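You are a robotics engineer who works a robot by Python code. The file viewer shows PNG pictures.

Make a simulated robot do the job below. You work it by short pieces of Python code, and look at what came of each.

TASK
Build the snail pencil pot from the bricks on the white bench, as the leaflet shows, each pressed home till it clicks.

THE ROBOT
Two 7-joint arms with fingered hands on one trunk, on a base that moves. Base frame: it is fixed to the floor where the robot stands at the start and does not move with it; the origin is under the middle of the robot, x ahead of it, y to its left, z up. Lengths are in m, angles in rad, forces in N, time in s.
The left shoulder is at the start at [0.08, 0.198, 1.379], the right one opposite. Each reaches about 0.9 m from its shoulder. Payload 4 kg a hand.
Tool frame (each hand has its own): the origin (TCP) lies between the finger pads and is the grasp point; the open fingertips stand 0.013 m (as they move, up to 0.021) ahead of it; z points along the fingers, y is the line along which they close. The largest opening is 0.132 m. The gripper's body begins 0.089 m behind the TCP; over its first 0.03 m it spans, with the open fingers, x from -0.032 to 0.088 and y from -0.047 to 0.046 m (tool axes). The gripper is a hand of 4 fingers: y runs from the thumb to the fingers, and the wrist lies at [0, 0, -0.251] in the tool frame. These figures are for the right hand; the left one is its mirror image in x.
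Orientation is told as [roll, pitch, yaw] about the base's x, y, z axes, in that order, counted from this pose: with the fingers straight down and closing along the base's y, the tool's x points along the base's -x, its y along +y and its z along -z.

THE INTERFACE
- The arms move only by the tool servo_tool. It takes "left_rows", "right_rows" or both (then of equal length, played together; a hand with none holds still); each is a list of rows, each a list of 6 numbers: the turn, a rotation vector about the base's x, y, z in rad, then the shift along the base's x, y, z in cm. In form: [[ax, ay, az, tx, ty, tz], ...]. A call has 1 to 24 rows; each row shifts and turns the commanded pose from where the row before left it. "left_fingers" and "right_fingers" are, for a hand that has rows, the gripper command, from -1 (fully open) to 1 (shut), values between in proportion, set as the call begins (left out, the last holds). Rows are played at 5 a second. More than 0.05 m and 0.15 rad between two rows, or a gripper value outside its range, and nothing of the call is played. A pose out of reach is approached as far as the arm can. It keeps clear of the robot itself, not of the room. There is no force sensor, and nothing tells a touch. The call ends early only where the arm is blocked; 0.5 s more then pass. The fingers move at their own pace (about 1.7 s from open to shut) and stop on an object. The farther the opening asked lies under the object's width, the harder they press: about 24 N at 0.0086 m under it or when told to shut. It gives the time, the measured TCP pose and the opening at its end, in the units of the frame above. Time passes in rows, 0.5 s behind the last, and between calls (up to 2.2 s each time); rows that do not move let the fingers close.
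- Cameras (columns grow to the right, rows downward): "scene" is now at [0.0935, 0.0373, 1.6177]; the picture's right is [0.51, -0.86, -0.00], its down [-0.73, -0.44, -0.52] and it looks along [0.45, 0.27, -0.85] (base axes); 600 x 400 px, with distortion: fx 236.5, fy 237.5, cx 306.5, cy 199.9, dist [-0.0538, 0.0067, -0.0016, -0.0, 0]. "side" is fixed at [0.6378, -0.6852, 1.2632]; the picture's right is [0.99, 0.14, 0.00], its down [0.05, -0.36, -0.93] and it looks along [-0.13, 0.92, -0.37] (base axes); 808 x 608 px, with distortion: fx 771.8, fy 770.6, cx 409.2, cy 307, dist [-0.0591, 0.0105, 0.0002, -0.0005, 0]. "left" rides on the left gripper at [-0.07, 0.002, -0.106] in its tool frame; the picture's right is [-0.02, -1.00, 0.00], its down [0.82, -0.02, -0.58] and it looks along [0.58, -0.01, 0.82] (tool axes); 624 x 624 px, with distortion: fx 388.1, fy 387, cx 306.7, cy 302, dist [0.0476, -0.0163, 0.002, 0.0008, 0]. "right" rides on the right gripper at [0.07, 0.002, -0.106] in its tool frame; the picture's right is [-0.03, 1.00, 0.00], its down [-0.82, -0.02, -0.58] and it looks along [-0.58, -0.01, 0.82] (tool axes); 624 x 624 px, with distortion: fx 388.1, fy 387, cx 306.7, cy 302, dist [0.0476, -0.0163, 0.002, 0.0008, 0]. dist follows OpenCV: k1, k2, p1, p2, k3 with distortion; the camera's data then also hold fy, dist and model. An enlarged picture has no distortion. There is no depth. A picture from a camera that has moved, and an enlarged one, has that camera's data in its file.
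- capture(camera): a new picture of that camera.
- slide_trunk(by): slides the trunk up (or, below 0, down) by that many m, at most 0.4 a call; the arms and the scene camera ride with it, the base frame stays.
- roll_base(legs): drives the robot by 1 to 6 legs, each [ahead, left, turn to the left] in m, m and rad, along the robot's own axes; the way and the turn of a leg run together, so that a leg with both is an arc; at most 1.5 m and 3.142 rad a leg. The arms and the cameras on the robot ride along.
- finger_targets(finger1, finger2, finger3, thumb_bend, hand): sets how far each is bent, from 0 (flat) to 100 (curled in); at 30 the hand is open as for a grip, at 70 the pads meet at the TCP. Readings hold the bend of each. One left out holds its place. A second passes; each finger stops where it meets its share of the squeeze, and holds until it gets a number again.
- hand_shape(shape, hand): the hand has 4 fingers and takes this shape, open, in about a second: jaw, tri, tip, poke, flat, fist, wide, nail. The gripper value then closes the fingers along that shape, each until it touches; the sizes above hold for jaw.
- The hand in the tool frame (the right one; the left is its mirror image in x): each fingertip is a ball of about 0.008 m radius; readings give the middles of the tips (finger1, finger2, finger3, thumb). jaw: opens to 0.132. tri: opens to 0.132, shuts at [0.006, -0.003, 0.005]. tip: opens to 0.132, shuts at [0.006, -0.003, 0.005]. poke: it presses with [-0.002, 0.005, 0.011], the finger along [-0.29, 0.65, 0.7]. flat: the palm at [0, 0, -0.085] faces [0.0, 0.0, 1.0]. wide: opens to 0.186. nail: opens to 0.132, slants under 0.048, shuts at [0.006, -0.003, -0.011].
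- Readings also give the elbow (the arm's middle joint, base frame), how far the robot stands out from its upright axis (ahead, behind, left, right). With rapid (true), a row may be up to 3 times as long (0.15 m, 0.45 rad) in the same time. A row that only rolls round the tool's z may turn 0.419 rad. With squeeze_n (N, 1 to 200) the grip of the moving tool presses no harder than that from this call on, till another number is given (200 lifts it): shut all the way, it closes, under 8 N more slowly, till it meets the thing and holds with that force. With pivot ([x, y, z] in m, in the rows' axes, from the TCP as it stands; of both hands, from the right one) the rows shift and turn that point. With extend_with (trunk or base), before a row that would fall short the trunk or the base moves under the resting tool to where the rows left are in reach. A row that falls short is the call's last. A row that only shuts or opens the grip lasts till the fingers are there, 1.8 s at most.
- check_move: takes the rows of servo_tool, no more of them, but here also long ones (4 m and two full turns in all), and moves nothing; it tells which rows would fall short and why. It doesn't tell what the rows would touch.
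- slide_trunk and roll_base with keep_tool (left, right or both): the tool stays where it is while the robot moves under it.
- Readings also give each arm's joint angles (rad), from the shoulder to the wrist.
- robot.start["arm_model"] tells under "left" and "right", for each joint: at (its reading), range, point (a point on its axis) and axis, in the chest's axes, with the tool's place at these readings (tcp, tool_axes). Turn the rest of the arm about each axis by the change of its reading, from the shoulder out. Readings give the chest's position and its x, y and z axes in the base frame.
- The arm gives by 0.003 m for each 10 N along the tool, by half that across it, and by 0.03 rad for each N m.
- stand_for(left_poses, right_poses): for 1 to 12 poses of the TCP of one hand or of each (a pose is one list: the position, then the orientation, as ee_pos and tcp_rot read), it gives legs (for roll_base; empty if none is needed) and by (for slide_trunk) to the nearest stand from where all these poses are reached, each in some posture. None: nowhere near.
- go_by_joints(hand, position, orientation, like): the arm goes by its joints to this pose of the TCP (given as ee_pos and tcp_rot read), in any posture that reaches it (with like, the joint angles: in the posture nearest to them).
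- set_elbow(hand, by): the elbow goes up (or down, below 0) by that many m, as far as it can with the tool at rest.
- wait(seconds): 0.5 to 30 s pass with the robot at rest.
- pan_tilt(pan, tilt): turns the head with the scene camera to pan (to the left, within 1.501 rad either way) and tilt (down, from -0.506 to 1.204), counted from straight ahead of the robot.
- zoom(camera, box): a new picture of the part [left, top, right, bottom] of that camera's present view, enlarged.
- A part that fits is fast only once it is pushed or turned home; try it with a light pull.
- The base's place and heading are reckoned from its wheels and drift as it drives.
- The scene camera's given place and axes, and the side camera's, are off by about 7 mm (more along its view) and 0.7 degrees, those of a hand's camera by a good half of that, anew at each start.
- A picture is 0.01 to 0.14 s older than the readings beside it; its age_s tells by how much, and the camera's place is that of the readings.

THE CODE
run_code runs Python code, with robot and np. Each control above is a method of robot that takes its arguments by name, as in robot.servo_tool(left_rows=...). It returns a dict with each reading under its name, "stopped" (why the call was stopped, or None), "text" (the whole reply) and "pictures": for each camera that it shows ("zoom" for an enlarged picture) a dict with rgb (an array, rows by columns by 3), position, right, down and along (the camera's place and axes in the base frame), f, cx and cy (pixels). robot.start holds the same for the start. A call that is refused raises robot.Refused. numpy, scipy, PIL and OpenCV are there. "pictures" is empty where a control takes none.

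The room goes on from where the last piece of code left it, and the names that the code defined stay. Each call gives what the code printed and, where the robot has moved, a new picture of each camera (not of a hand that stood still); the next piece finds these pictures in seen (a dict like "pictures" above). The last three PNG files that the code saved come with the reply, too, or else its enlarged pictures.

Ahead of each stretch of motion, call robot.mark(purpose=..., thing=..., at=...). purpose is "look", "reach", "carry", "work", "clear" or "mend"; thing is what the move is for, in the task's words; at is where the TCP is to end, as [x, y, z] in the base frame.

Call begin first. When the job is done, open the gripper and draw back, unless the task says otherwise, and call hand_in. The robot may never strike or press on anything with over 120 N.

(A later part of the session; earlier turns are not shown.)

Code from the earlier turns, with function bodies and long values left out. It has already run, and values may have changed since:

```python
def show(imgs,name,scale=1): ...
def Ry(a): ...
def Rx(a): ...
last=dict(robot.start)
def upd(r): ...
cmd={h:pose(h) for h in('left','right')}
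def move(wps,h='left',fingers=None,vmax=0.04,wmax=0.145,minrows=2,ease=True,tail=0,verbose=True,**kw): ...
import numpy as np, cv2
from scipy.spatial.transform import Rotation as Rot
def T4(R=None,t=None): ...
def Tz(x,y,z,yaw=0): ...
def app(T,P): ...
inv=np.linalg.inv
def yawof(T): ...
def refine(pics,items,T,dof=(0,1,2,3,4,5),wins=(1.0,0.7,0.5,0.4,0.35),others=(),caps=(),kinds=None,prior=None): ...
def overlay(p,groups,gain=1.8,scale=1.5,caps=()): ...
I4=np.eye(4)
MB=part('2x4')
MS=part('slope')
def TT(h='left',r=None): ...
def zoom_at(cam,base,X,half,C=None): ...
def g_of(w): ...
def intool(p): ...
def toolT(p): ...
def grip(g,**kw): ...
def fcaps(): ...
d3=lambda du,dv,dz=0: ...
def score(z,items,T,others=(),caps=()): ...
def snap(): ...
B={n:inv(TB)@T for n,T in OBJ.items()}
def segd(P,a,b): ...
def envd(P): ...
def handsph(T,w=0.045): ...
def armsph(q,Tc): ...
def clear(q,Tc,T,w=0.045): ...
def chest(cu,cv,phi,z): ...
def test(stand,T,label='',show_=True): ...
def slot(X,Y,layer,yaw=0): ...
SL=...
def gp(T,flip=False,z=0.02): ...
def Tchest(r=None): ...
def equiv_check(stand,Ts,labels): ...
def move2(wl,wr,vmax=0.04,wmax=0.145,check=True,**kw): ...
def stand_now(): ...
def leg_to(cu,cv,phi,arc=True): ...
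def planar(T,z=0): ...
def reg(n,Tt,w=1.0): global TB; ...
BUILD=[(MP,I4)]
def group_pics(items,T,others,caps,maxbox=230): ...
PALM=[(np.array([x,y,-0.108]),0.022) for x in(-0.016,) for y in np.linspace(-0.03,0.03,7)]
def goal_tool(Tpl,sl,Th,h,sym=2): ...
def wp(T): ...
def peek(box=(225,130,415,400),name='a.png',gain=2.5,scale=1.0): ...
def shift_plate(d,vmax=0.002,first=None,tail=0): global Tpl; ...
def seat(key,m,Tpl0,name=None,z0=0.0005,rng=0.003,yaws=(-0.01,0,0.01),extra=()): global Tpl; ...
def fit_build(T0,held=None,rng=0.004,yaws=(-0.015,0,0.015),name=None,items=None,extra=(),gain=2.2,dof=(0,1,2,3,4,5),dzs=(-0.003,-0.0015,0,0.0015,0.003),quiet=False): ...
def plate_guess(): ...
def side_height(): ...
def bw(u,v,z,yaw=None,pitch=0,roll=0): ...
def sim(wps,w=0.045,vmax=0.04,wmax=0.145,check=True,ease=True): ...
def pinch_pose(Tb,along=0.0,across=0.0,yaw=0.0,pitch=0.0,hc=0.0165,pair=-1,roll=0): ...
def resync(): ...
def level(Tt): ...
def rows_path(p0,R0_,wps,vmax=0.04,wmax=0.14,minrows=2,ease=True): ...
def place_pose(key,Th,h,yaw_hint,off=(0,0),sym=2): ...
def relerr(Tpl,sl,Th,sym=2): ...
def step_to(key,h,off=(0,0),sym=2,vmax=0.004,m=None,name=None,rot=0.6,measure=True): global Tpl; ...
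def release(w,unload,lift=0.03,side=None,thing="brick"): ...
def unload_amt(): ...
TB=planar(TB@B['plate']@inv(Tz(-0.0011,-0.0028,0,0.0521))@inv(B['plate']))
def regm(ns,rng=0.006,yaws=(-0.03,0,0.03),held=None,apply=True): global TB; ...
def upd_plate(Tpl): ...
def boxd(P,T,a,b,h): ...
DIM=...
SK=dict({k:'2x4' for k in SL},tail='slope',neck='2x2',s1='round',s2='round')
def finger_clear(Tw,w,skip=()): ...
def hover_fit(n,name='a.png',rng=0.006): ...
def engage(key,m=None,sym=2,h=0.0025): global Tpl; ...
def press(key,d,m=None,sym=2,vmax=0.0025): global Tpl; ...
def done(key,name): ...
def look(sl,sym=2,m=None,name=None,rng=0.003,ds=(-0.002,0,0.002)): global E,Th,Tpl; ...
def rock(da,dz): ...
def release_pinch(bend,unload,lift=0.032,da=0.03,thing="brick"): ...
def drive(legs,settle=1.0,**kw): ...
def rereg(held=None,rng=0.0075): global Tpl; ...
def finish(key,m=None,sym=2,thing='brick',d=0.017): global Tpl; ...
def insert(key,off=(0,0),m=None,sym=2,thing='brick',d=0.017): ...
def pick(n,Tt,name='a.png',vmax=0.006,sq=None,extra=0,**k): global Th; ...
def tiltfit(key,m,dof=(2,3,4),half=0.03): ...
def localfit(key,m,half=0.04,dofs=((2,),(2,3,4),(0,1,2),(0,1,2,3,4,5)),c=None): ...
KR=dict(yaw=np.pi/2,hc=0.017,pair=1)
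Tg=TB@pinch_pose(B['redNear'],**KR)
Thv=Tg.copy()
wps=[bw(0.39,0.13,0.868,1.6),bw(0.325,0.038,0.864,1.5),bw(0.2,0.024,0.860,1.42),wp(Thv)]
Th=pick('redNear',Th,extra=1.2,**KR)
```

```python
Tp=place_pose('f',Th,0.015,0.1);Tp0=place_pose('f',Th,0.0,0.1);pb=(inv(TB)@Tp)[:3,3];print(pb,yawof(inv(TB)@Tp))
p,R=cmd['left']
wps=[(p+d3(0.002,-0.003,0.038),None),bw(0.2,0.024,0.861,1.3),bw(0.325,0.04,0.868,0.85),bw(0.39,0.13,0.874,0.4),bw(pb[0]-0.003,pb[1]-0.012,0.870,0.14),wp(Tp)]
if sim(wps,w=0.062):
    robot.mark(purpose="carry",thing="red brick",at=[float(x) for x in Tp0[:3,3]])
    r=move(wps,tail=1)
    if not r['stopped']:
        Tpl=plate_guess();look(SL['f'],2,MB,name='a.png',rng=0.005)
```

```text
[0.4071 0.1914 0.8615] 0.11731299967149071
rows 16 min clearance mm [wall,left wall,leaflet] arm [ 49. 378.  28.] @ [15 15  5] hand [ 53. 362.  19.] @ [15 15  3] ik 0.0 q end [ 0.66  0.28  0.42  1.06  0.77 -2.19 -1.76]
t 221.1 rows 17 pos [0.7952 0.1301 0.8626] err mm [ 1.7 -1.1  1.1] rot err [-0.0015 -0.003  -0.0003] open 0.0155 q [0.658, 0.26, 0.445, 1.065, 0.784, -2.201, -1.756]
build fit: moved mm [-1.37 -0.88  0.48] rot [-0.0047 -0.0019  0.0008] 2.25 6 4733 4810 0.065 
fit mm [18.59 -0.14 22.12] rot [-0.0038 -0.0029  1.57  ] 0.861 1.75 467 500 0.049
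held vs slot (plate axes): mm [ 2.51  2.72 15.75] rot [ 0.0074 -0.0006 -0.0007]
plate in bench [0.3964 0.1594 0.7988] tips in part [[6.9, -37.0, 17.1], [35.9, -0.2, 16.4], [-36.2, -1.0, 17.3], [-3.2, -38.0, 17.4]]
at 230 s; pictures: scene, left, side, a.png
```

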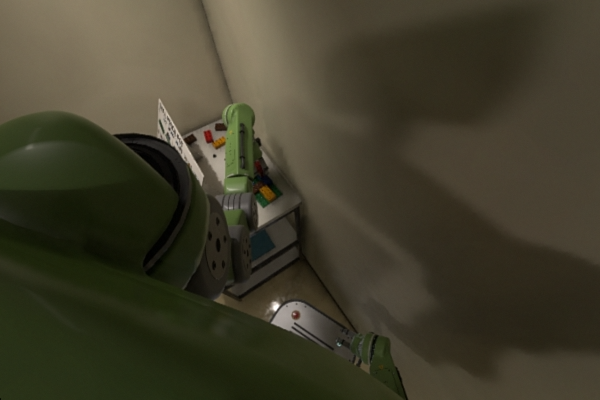

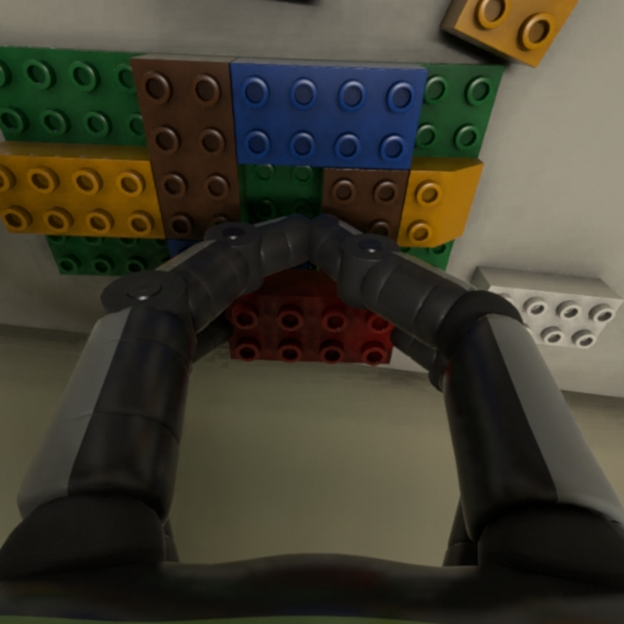

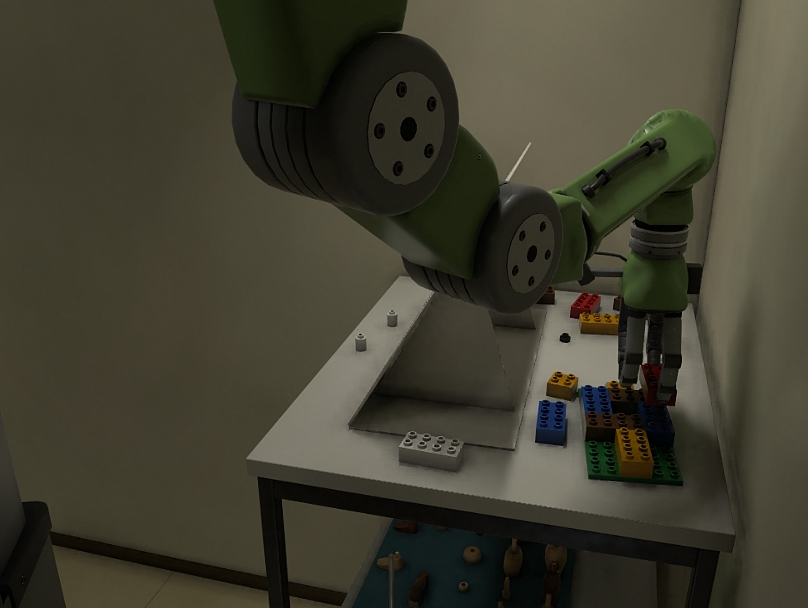

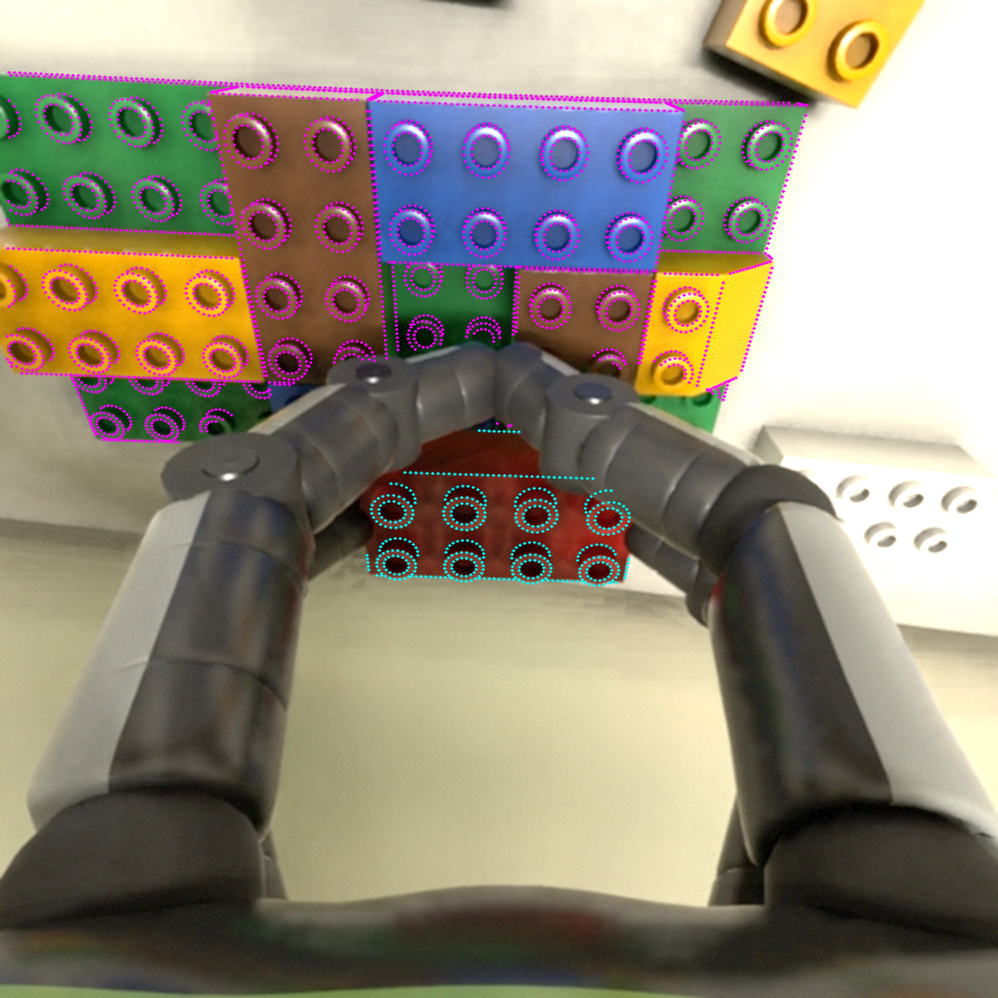

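```python
c1=robot.capture(camera='side');print(c1.get('time'),c1['text'][:200])
z,T1=localfit('tail',MS,half=0.035,c=[0.004,0,0.012])
show(overlay(z,[(BUILD,T1)],gain=2.2,scale=1.6,caps=fcaps()+PALM),'b.png')
c2=robot.capture(camera='side');print(c2.get('time'))
d=np.abs(c1['pictures']['side']['rgb'].astype(int)-c2['pictures']['side']['rgb'].astype(int)).sum(2);print(d.max(),np.argwhere(d>60)[:10])
```

```text
None taken
local build [ 0.01 -0.07  0.01] [-0.0047 -0.0004  0.0011] 303 0.073 shift at slot [ 0.   -0.03 -0.02]
tail (2,) [0.  0.  0.1] [ 0.  0. -0.] 159 167 0.116
tail (2, 3, 4) [ 0.  -0.   0.7] [0.0092 0.0074 0.    ] 205 206 0.062
tail (0, 1, 2) [ 0.29 -0.38  1.31] [ 0.  0. -0.] 199 205 0.103
tail (0, 1, 2, 3, 4, 5) [-0.51  0.5  -0.46] [ 0.0124  0.0134 -0.002 ] 166 168 0.045
None
97 [[364 681]
 [367 680]]
at 235 s; pictures: b.png
```

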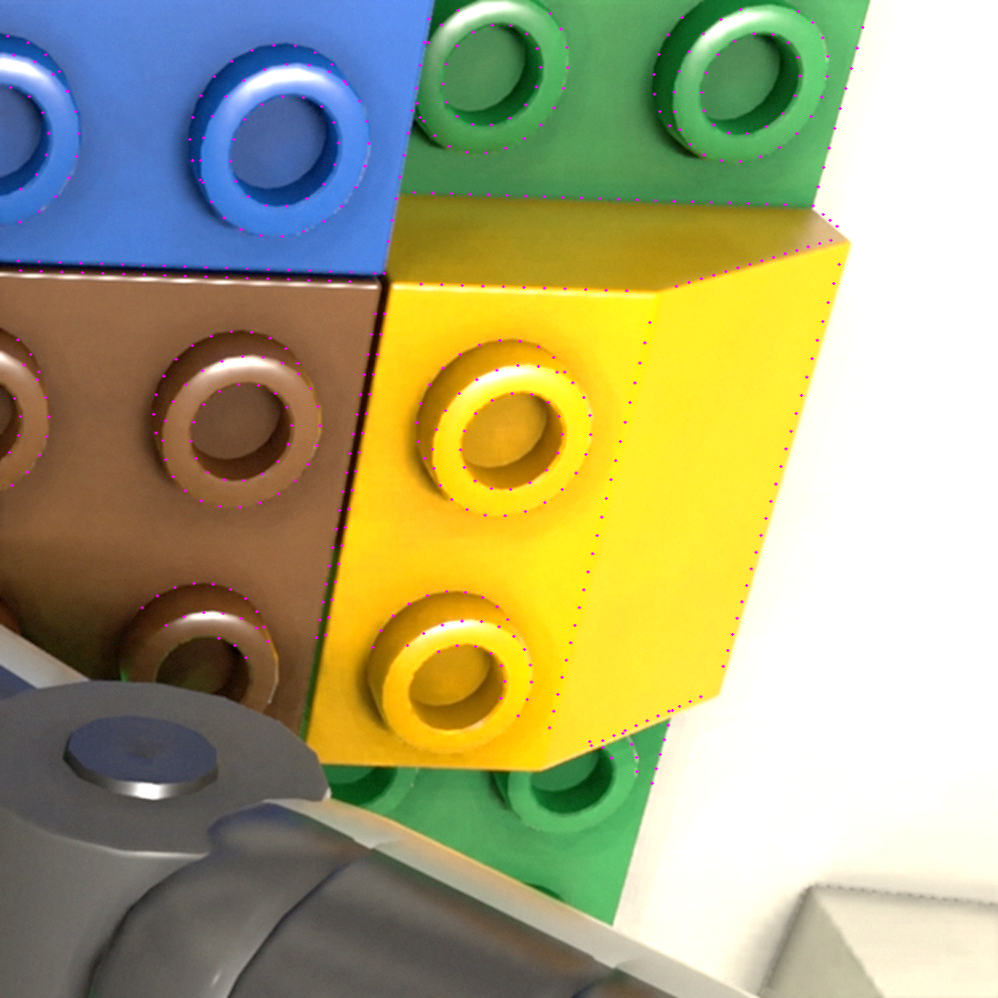

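```python
res=insert('f',m=MB,thing="red brick",d=0.017)
print(res)
if res is not None: seat('f',MB,Tpl,name='a.png')
```

```text
plate at [0.3964 0.1594] -1.4524 z 0.7988
t 237.8 rows 4 pos [0.7929 0.1318 0.8525] err mm [ 2.  -1.9  0.1] rot err [-0.0008  0.0006  0.0003] open 0.0155 q [0.661, 0.276, 0.414, 1.051, 0.754, -2.162, -1.784]
build fit: moved mm [0.27 0.86 0.41] rot [ 0.0043 -0.0016  0.0001] 1.85 6 4130 4199 0.066 
fit mm [18.57 -0.15 22.08] rot [-0.0028 -0.0035  1.5698] 0.889 1.77 464 500 0.052
held vs slot (plate axes): mm [-0.22 -0.74  6.05] rot [-0.0011  0.0023 -0.0001]
plate in bench [0.3975 0.1584 0.7983] tips in part [[6.9, -36.9, 17.0], [35.9, -0.2, 16.4], [-36.2, -1.0, 17.3], [-3.2, -37.9, 17.3]]
t 247.9 rows 5 pos [0.7927 0.1336 0.8499] err mm [1.1 0.1 1.1] rot err [ 0.0011 -0.0014  0.0003] open 0.0155 q [0.661, 0.286, 0.401, 1.042, 0.745, -2.147, -1.794]
build fit: moved mm [ 1.51 -0.47  0.01] rot [-0.0017  0.0006 -0.0001] 2.18 6 4025 4098 0.065 
fit mm [18.55 -0.2  21.83] rot [-0.0071 -0.0018  1.5695] 0.88 1.74 462 500 0.054
held vs slot (plate axes): mm [-1.6   0.41  3.77] rot [-0.0011 -0.0021  0.0003]
plate in bench [0.3961 0.1589 0.7981] tips in part [[7.0, -37.0, 16.7], [36.1, -0.2, 16.0], [-36.0, -1.0, 17.2], [-3.1, -37.9, 17.0]]
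t 258.7 rows 4 pos [0.7934 0.131  0.8509] err mm [ 2.2 -0.9  2.1] rot err [ 0.0011 -0.0014  0.0003] open 0.0155 q [0.66, 0.276, 0.407, 1.049, 0.747, -2.149, -1.789]
build fit: moved mm [-0.02 -0.2   0.56] rot [ 0.0009 -0.0009  0.0001] 1.64 6 4030 4094 0.065 
fit mm [18.53 -0.25 21.86] rot [-0.0048 -0.0024  1.5687] 0.841 1.66 462 501 0.049
held vs slot (plate axes): mm [-0.    0.21  3.18] rot [-0.0009  0.0006  0.001 ]
plate in bench [0.3972 0.158  0.7997] tips in part [[7.0, -36.9, 16.8], [36.1, -0.2, 16.1], [-36.0, -0.9, 17.1], [-3.1, -37.9, 17.1]]
plate at [0.3972 0.158 ] -1.4517 z 0.7997
t 270.2 rows 8 pos [0.7939 0.1317 0.8469] err mm [ 2.7 -0.2 15.1] rot err [ 0.0098 -0.0166 -0.0006] open 0.0156 q [0.663, 0.284, 0.386, 1.045, 0.724, -2.1, -1.822]
build fit: moved mm [-0.25 -0.87  2.17] rot [-0.0042 -0.0012 -0.0009] 2.03 6 3821 3892 0.07 
fit mm [18.07  0.27 19.88] rot [-0.0474 -0.0245  1.5924] 0.541 2.24 331 513 0.105
held vs slot (plate axes): mm [-0.13  1.34  0.73] rot [-0.0256 -0.0031 -0.023 ]
plate in bench [0.3963 0.1582 0.8005] tips in part [[7.5, -36.9, 13.2], [36.1, -0.0, 15.5], [-36.1, -1.3, 16.3], [-2.5, -38.1, 13.6]]
0.0007262948257027654
build fit: moved mm [-0.    0.3   0.34] rot [ 0.0003  0.0012 -0.0002] 1.85 6 3803 3861 0.068 
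f height mm 1.40 (res 0.108 ) free fit [-0.06  1.25  0.3 ] [0.0067 0.0024 0.0039] 313 508 0.114
at 289 s; pictures: scene, left, side, a.png
```

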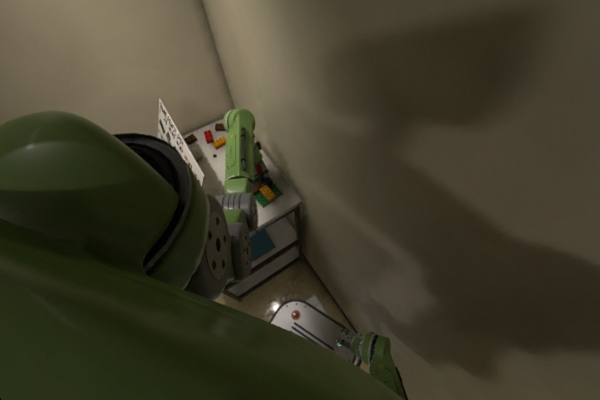

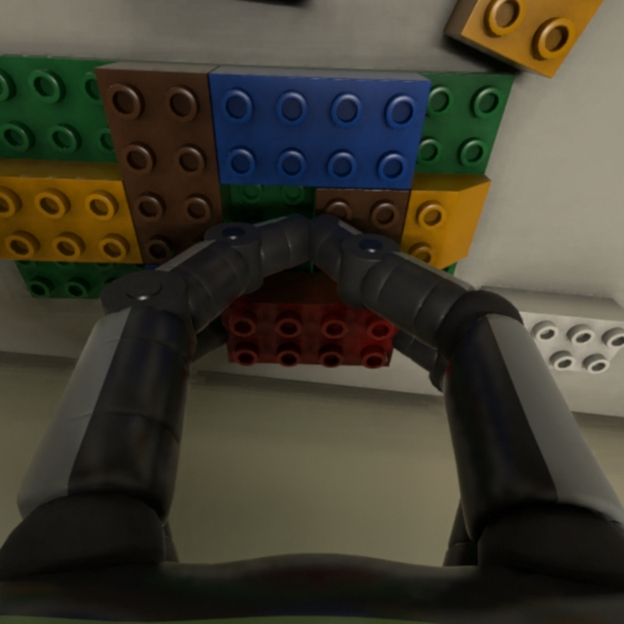

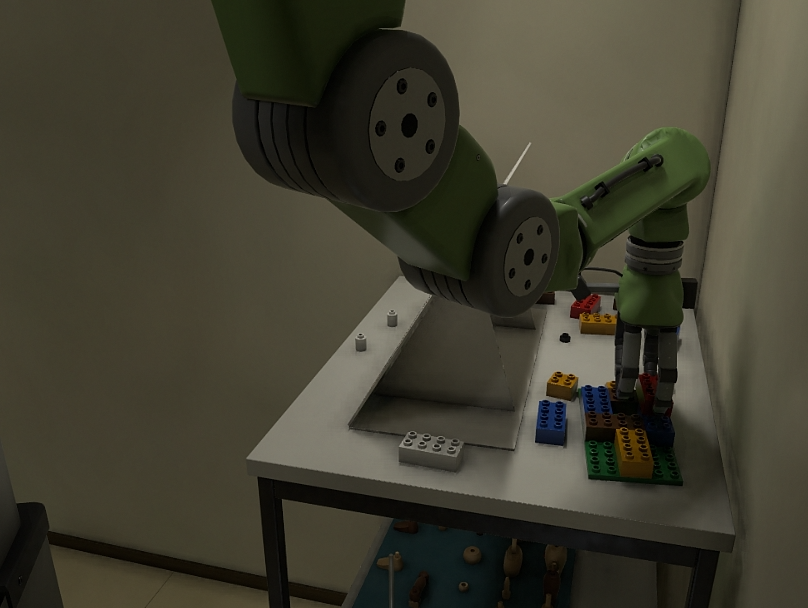

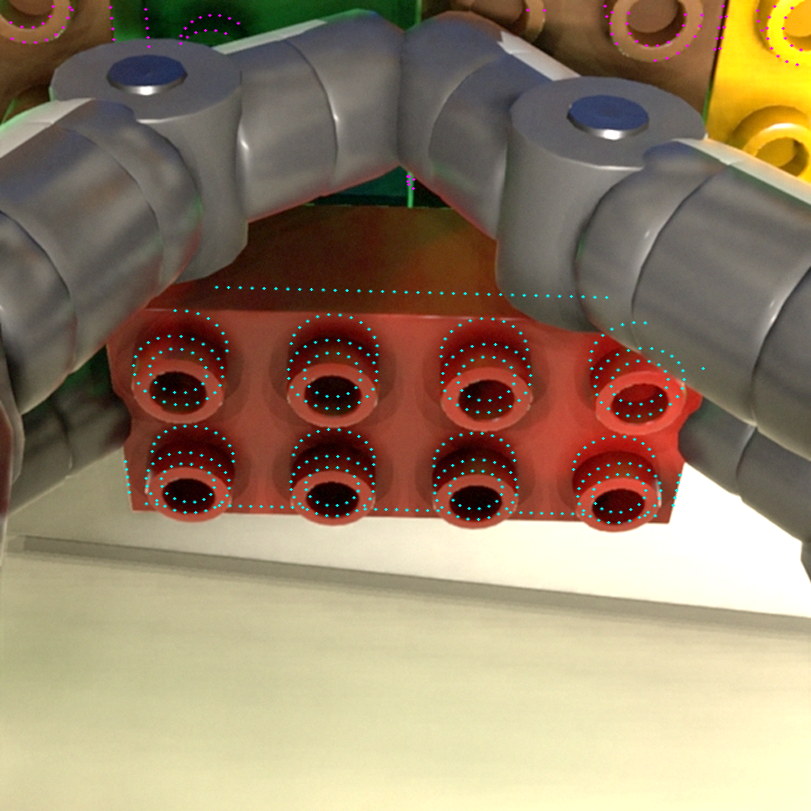

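```python
def tiltscan(key,m,axis=0,angs=np.arange(-0.24,0.241,0.03),hs=(0.0,0.001,0.002,0.003,0.004),name='a.png',half=0.045):
    sl=SL[key];its=[it for it in BUILD if it[1] is not sl];oth=[(mm,Tpl@L) for mm,L in its];caps=fcaps()+PALM
    z=intool(zoom_at('left',intool(seen['left']),app(Tpl@sl,[0,0,m['H']]),half));res=[]
    for a in angs:
        for h in hs:
            T=Tpl@sl@Tz(0,0,h)@T4((Rx if axis==0 else Ry)(a),[0,0,0]);res.append((score(z,[(m,I4)],T,oth,caps),a,h,T))
    res.sort(key=lambda t:-t[0]);best=None
    for sc,a,h,T in res[:6]:
        T2,inf=refine(z,[(m,I4)],T,others=oth,caps=caps,wins=(1.0,0.8,0.6,0.45,0.35),dof=(0,1,2,3,4,5));v=score(z,[(m,I4)],T2,oth,caps)
        if best is None or v>best[0]:best=(v,T2,inf)
    v,T2,inf=best;E2=inv(Tpl@sl)@T2
    print(key,'fit',np.round(E2[:3,3]*1000,2),np.round(Rot.from_matrix(E2[:3,:3]).as_rotvec(),4),round(v,2),inf['n'],inf['tot'],inf['med'])
    a,b=DIM[SK[key]][:2];print('corner heights',np.round(app(E2,np.array([[-a,-b,0],[a,-b,0],[-a,b,0],[a,b,0]]))[:,2]*1000,2))
    if name:show(overlay(z,[([(m,I4)],T2)],gain=2.5,scale=1.3,caps=caps),name)
    return T2
Th=tiltscan('f',MB)
print('tips in part',np.round(app(inv(Th),np.array(last['left_fingertips']))*1000,1).tolist())
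print('tips in slot',np.round(app(inv(Tpl@SL['f']),np.array(last['left_fingertips']))*1000,1).tolist())
```

```text
f fit [-0.07  0.3   0.83] [-0.061  -0.0005 -0.0002] 0.91 478 514 0.051
corner heights [ 1.79  1.82 -0.16 -0.13]
tips in part [[6.6, -36.7, 11.5], [35.9, -0.6, 15.2], [-36.3, -0.3, 15.7], [-3.5, -37.7, 11.8]]
tips in slot [[6.5, -35.6, 14.5], [35.8, 0.6, 16.0], [-36.4, 1.0, 16.5], [-3.6, -36.6, 14.9]]
at 291 s; pictures: a.png
```

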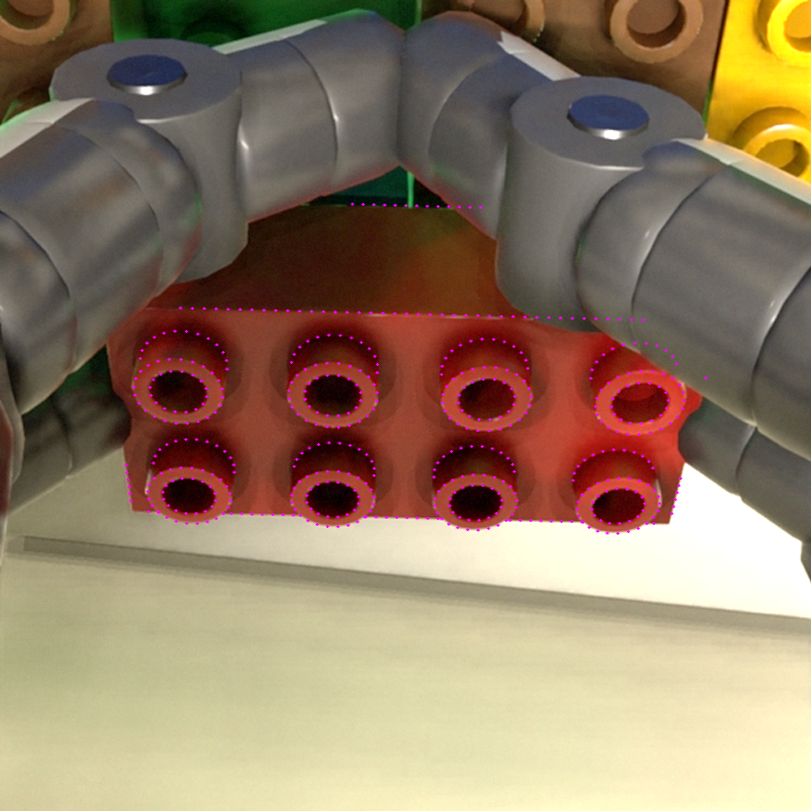

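```python
shift_plate([0,-0.0025,0],vmax=0.0008,tail=1)
snap();Tpl=fit_build(plate_guess(),held=(MB,Th),rng=0.003)
Th=tiltscan('f',MB,angs=np.arange(-0.09,0.061,0.03),hs=(0,0.001))
print('tips in slot',np.round(app(inv(Tpl@SL['f']),np.array(last['left_fingertips']))*1000,1).tolist())
```

```text
t 294.0 rows 5 pos [0.7943 0.1338 0.8432] err mm [ 5.6  1.8 11.4] rot err [ 0.0078 -0.0176 -0.0027] open 0.0156 q [0.667, 0.283, 0.386, 1.045, 0.726, -2.1, -1.826]
build fit: moved mm [-2.22  0.75 -0.37] rot [-0.0029 -0.0007 -0.0023] 1.92 6 3768 3816 0.07 
f fit [-0.07  0.23 -0.04] [-0.0084  0.0004 -0.0002] 0.92 471 503 0.053
corner heights [ 0.1   0.08 -0.16 -0.19]
tips in slot [[6.3, -36.6, 13.7], [35.7, -0.4, 15.3], [-36.5, 0.1, 15.6], [-3.8, -37.6, 14.1]]
at 303 s; pictures: scene, side, a.png
```

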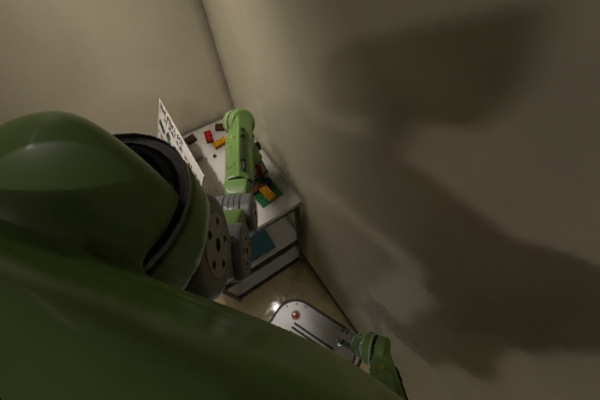

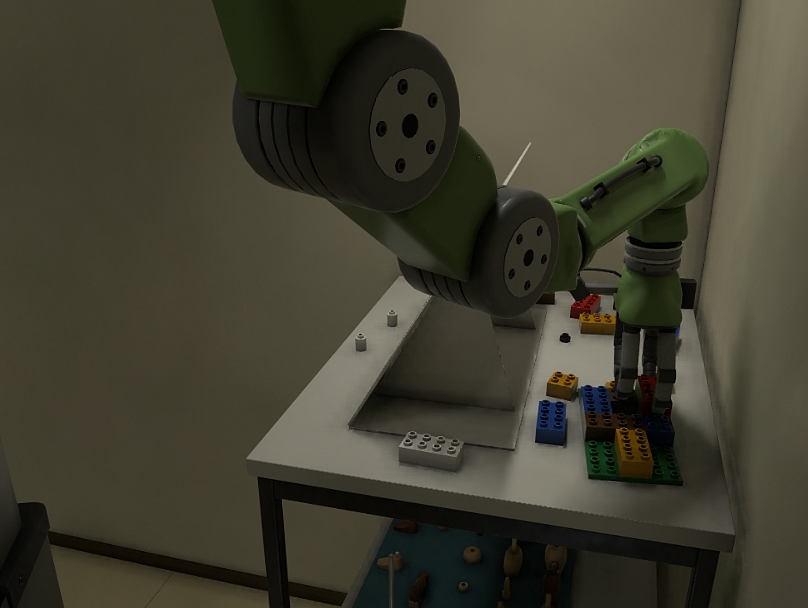

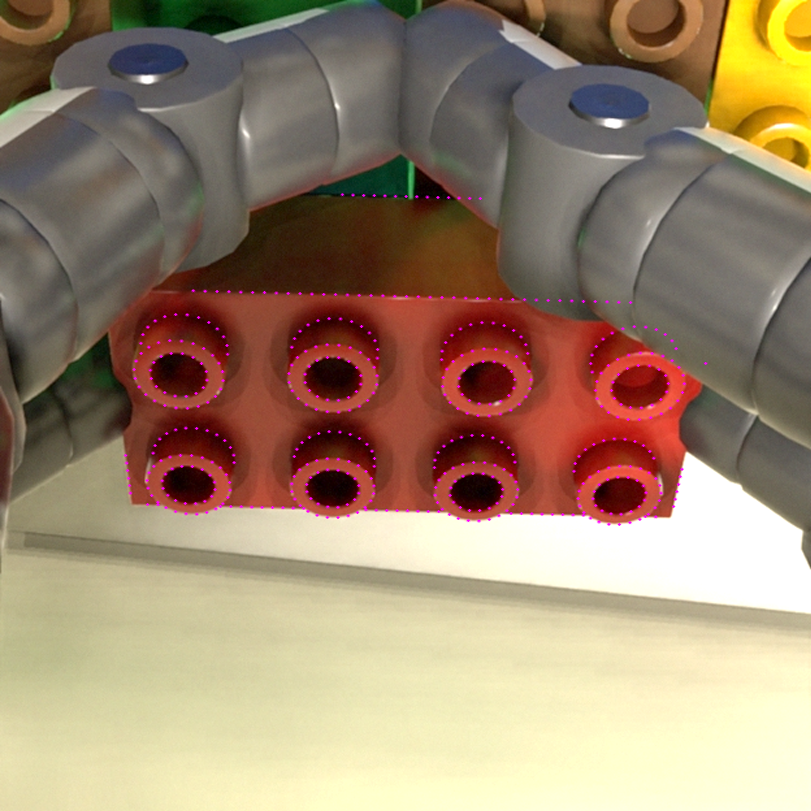

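```python
def release2(pair,a,lift=0.03,thing="brick",lat=0.65,side=None):
    """unload (also sideways), open one finger pair (pair=-1 near, 1 far, 0 both) to tip half-distance a, lift"""
    p,R=cmd['left'];e=(TT()[:3,3]+toolT(seen['left'])[:3,3])/2-p;d=np.r_[e[:2]*lat,max(0,e[2]-0.0007)]
    robot.mark(purpose="clear",thing=thing,at=[float(x) for x in p+d+[0,0,lift]])
    move([(p+d,None)],vmax=0.004,ease=False,verbose=False)
    b=float(30+(0.074-a)/0.00165)
    if pair==0:grip(g_of(2*a-0.016))
    else:
        r=upd(robot.finger_targets(hand='left',**(dict(finger2=b,finger3=b) if pair==1 else dict(finger1=b,thumb_bend=b))));print(r['time'],r['left_fingertips'])
    if lift:
        p,R=cmd['left'];move([(p+[0,0,lift]+(0 if side is None else np.array(side)),None)],vmax=0.008)
def refit(name=None):
    global Tpl
    snap();Tpl=fit_build(plate_guess(),rng=0.005,yaws=np.arange(-0.04,0.041,0.01),dzs=(-0.0015,0,0.0015),name=name);upd_plate(Tpl)
release2(1,0.045,lift=0.028,thing="red brick");done('f','redNear')
refit('a.png');_=tiltscan('f',MB,angs=(0,),hs=(0,0.001),name=None);seat('f',MB,Tpl)
```

```text
306.9 [[-0.0183, 0.0068, 0.0049], [0.0181, 0.0464, 0.0038], [0.0185, -0.0472, 0.0049], [-0.0193, -0.0033, 0.0046]]
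t 308.3 rows 5 pos [0.794  0.1326 0.8719] err mm [ 2.2 -0.3  1.2] rot err [ 0.0001 -0.0004 -0.0017] open 0.0 q [0.66, 0.26, 0.469, 1.056, 0.798, -2.234, -1.738]
build fit: moved mm [-0.82 -0.22  0.71] rot [-0.0036 -0.0027 -0.001 ] 2.82 6 4823 4946 0.06 
plate at [0.3969 0.1588] -1.4527 z 0.799
f fit [-0.02  0.19 -0.28] [-0.0025  0.001  -0.0011] 0.82 315 360 0.041
corner heights [-0.2  -0.27 -0.28 -0.35]
build fit: moved mm [ 0.01  0.01 -0.01] rot [ 0.0001 -0.0001 -0.    ] 1.79 6 5016 5087 0.065 
f height mm 0.02 (res 0.05 ) free fit [-0.03  0.15 -0.24] [-0.0026  0.001  -0.0011] 311 360 0.041
at 308 s; pictures: scene, left, side, a.png
```

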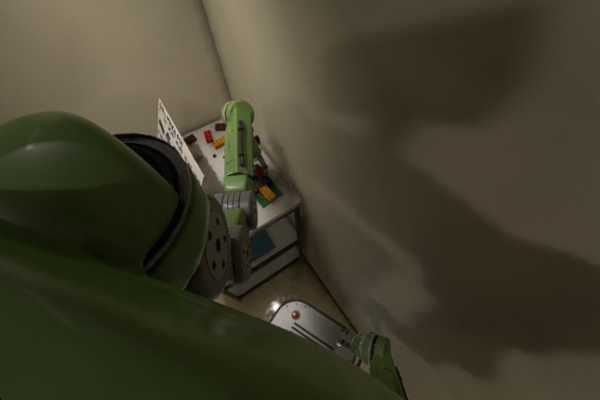

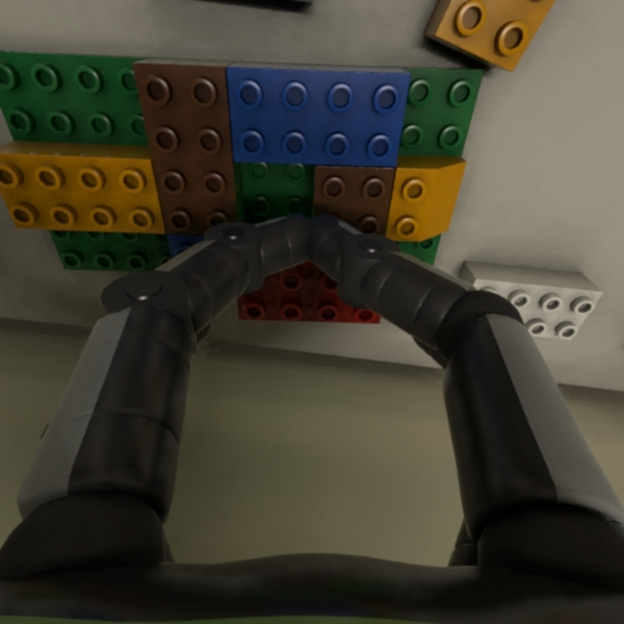

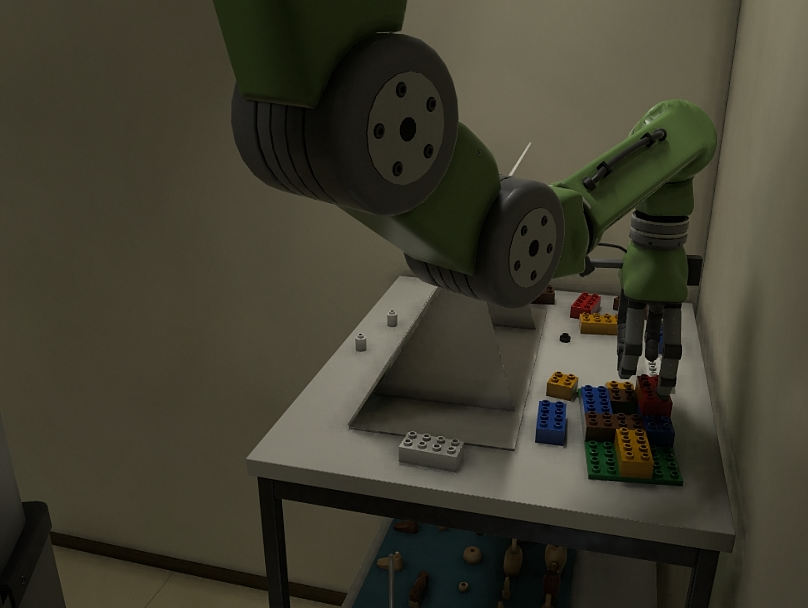

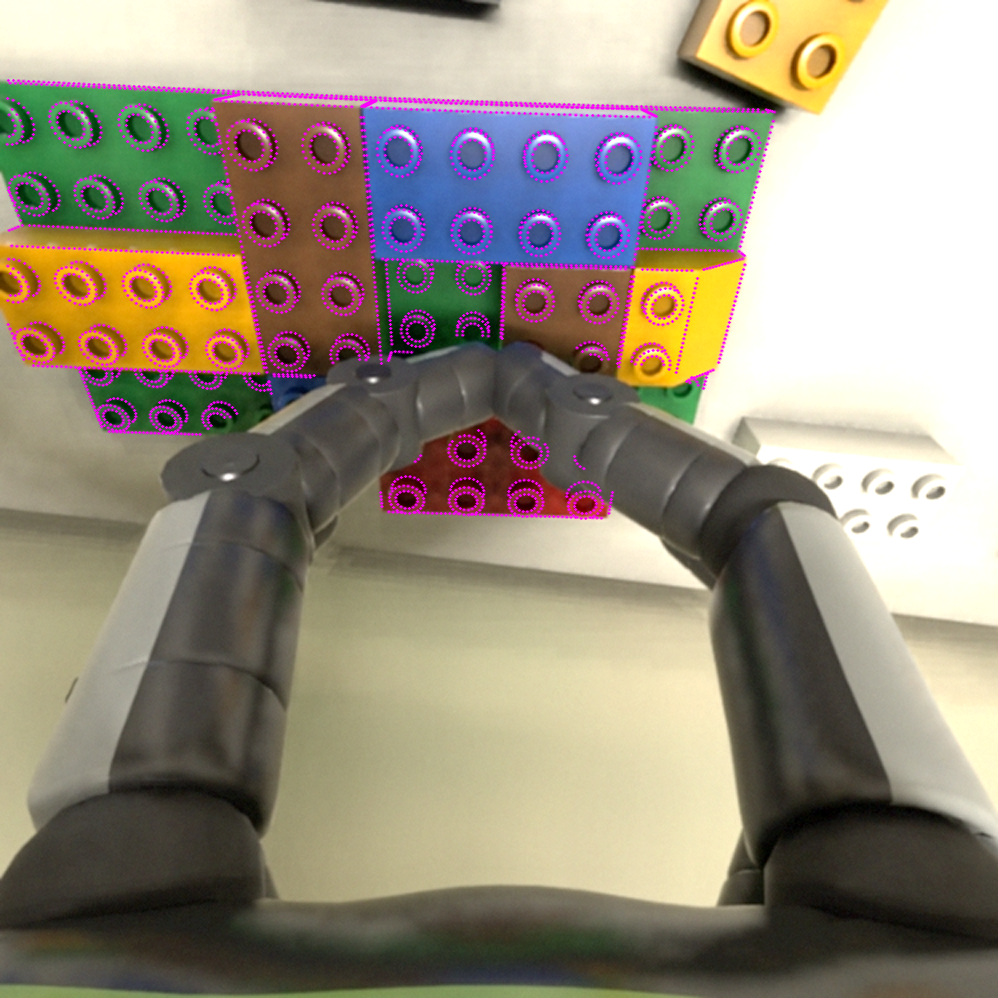

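```python
resync();KR=dict(yaw=np.pi/2,hc=0.0175,pair=1,across=-0.001)
Tg=TB@pinch_pose(B['whiteNear'],**KR);Thv=Tg.copy();Thv[2,3]+=0.036;finger_clear(Tg,0.074,skip=('whiteNear',))
wps=[bw(0.385,0.12,0.878,0.6),bw(0.32,0.04,0.866,1.2),bw(0.25,0.031,0.858,1.48),wp(Thv)]
if sim(wps,w=0.074):
    robot.mark(purpose="reach",thing="white brick",at=[float(x) for x in Tg[:3,3]])
    r=move(wps,fingers=g_of(0.074),tail=1)
    if not r['stopped']: Th=hover_fit('whiteNear')
```

```text
hand clearance mm {'leaflet': np.float64(15.9), 'blueMid': np.float64(75.3), 'plate': np.float64(107.3), 'd': np.float64(119.7)}
rows 15 min clearance mm [wall,left wall,leaflet] arm [ 49. 381.  21.] @ [ 0  0 11] hand [ 54. 363.  12.] @ [ 0  0 13] ik 0.0 q end [ 1.1  -0.64  0.83  1.64  0.85 -2.31 -0.73]
t 312.7 rows 16 pos [0.5591 0.0035 0.8568] err mm [0.5 0.1 0. ] rot err [ 0.0035  0.0024 -0.0051] open 0.0733 q [1.089, -0.621, 0.792, 1.669, 0.857, -2.325, -0.714]
fit mm [20.71  0.69 57.97] rot [-0.0013  0.0037  1.5695] 0.867 3.08 609 645 0.063
whiteNear vs map mm [1.3 2.  0.6] -0.004
at 313 s; pictures: scene, left, side, a.png
```

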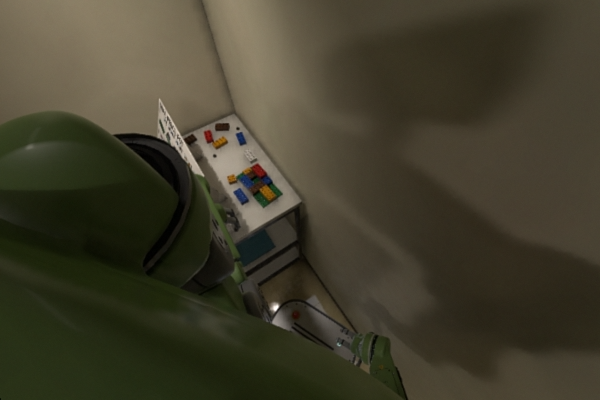

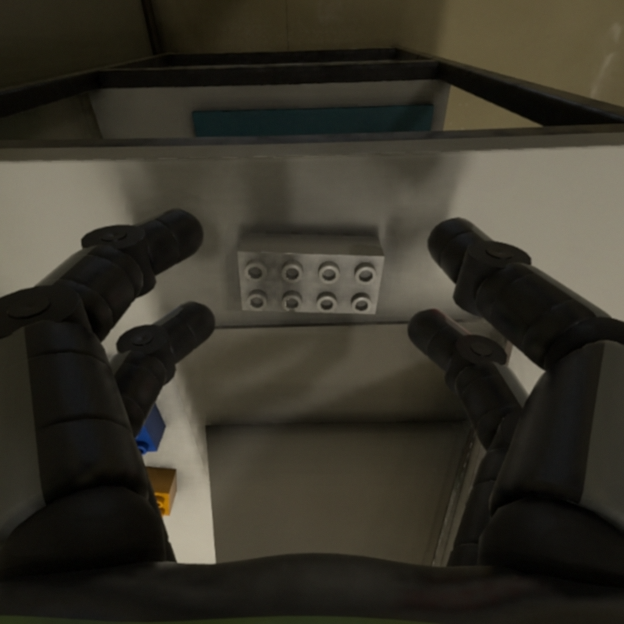

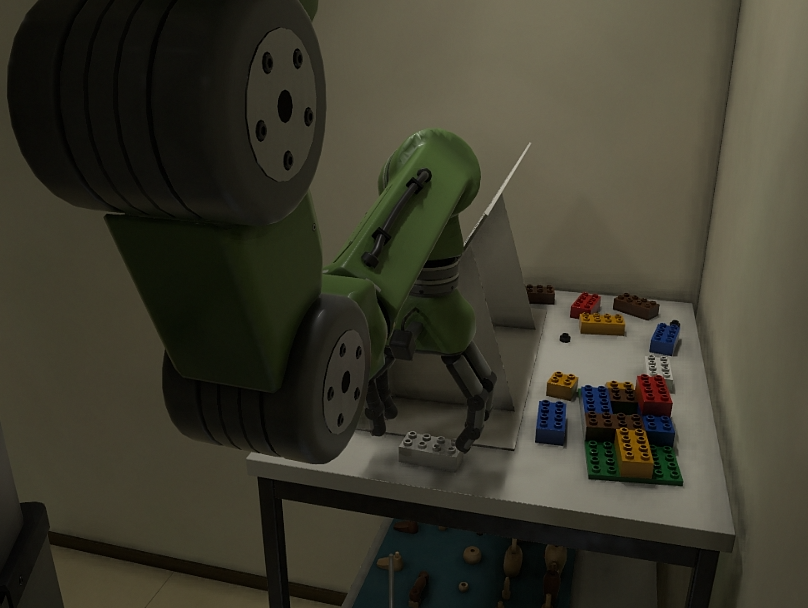

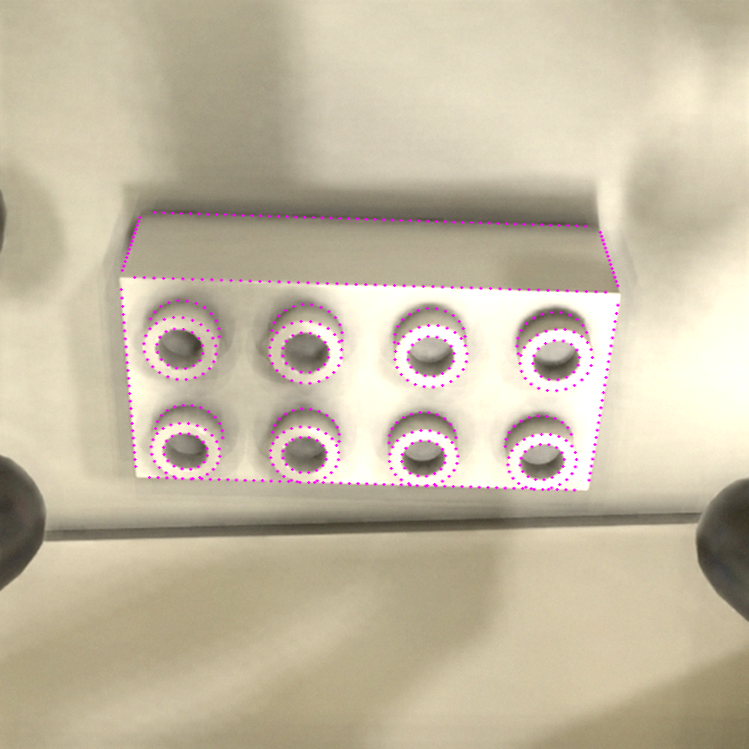

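```python
Th=pick('whiteNear',Th,extra=0,**KR)
```

```text
t 314.4 rows 7 pos [0.5597 0.0056 0.8212] err mm [-0.1  0.5  0.3] rot err [ 0.0033  0.0014 -0.0054] open 0.0733 q [1.087, -0.567, 0.688, 1.628, 0.759, -2.175, -0.808]
grip 319.6 0.0198 [[-0.0181, 0.0043, 0.0033], [0.0179, 0.0372, 0.0047], [0.0179, -0.0359, 0.0048], [-0.0188, -0.0046, 0.0034]] [72.0, 53.0, 53.0, 71.0] None
fit mm [18.71  0.13 21.1 ] rot [ 0.0008 -0.0033  1.5716] 0.794 1.88 449 489 0.06
tips in part [[4.2, -36.8, 17.8], [37.0, -0.8, 16.5], [-36.1, -0.9, 16.2], [-4.7, -37.5, 17.6]]
at 322 s; pictures: scene, left, side, a.png
```

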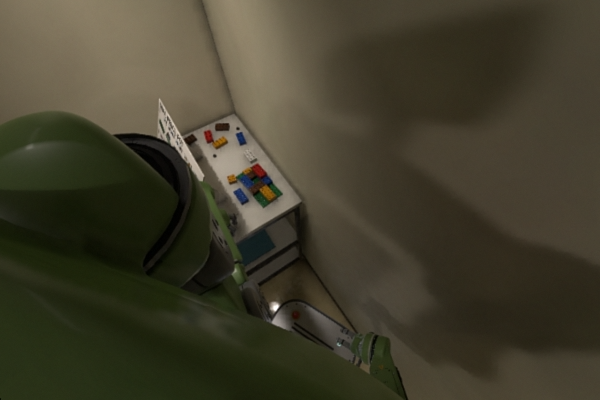

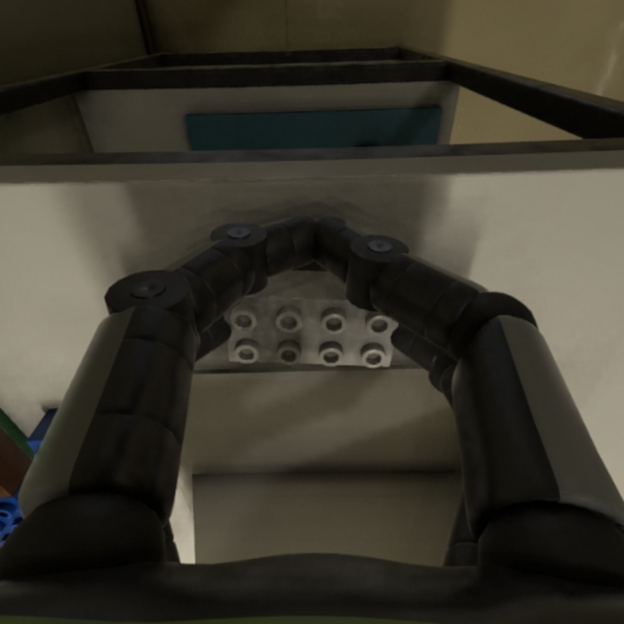

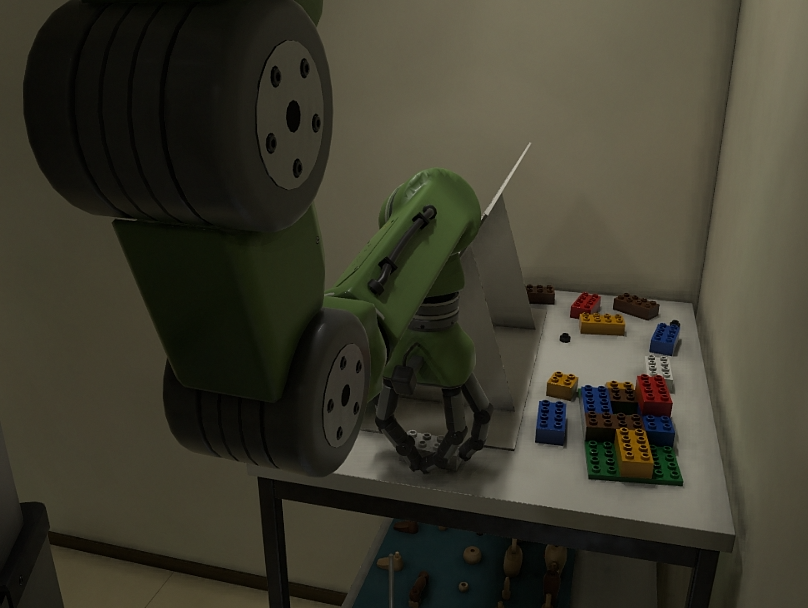

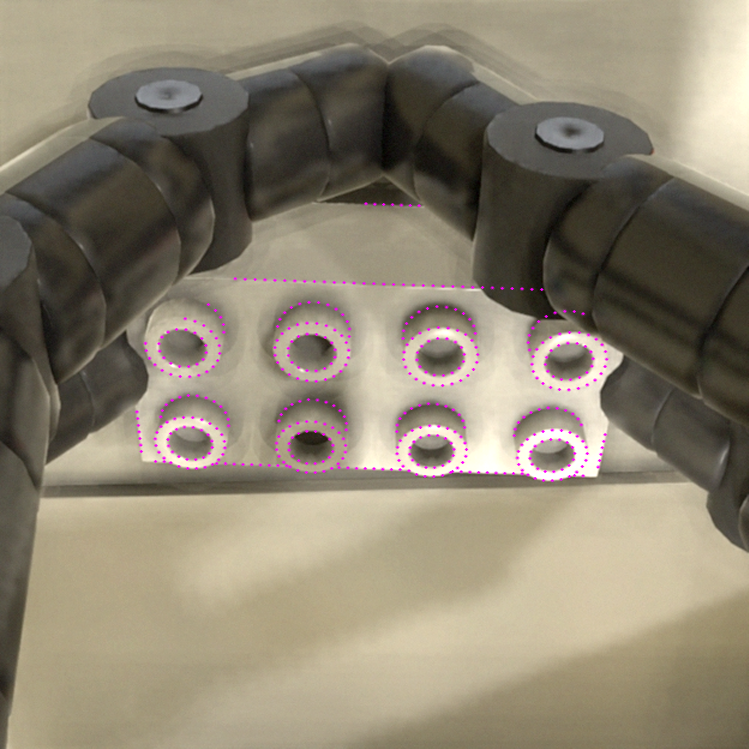

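```python
Tp=place_pose('e',Th,0.015,1.67,off=(0.006,0));Tp0=place_pose('e',Th,0.0,1.67);pb=(inv(TB)@Tp)[:3,3];print(pb,yawof(inv(TB)@Tp))
p,R=cmd['left']
wps=[(p+d3(0.006,-0.004,0.032),None),bw(0.31,0.04,0.862,1.58),bw(pb[0]-0.004,pb[1]-0.03,0.865,1.68),wp(Tp)]
if sim(wps,w=0.062):
    robot.mark(purpose="carry",thing="white brick",at=[float(x) for x in Tp0[:3,3]])
    r=move(wps,tail=1)
    if not r['stopped']:
        Tpl=plate_guess();look(SL['e'],2,MB,name='a.png',rng=0.005)
```

```text
[0.4174 0.1202 0.8607] 1.6897113509390884
rows 11 min clearance mm [wall,left wall,leaflet] arm [ 38. 449.  17.] @ [10 10  0] hand [ 22. 454.  14.] @ [10 10  0] ik 0.0 q end [ 0.56 -0.06  0.76  1.08  0.79 -2.22 -0.07]
t 327.5 rows 12 pos [0.7937 0.0582 0.8614] err mm [-0.2 -1.1  0.7] rot err [-0.0006  0.0006 -0.0015] open 0.0198 q [0.559, -0.086, 0.81, 1.04, 0.78, -2.203, -0.086]
build fit: moved mm [ 0.23 -1.02  0.46] rot [ 0.0022 -0.0038  0.0016] 2.65 4 2857 2945 0.072 
fit mm [18.86  0.13 21.2 ] rot [ 0.0003 -0.0042  1.5698] 1.001 1.65 436 490 0.058
held vs slot (plate axes): mm [ 6.88  0.91 15.04] rot [-0.0031  0.0023 -0.0013]
plate in bench [0.3959 0.1585 0.7988] tips in part [[4.1, -37.0, 17.8], [37.0, -1.0, 16.6], [-36.1, -1.0, 16.3], [-4.8, -37.7, 17.7]]
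at 335 s; pictures: scene, left, side, a.png
```

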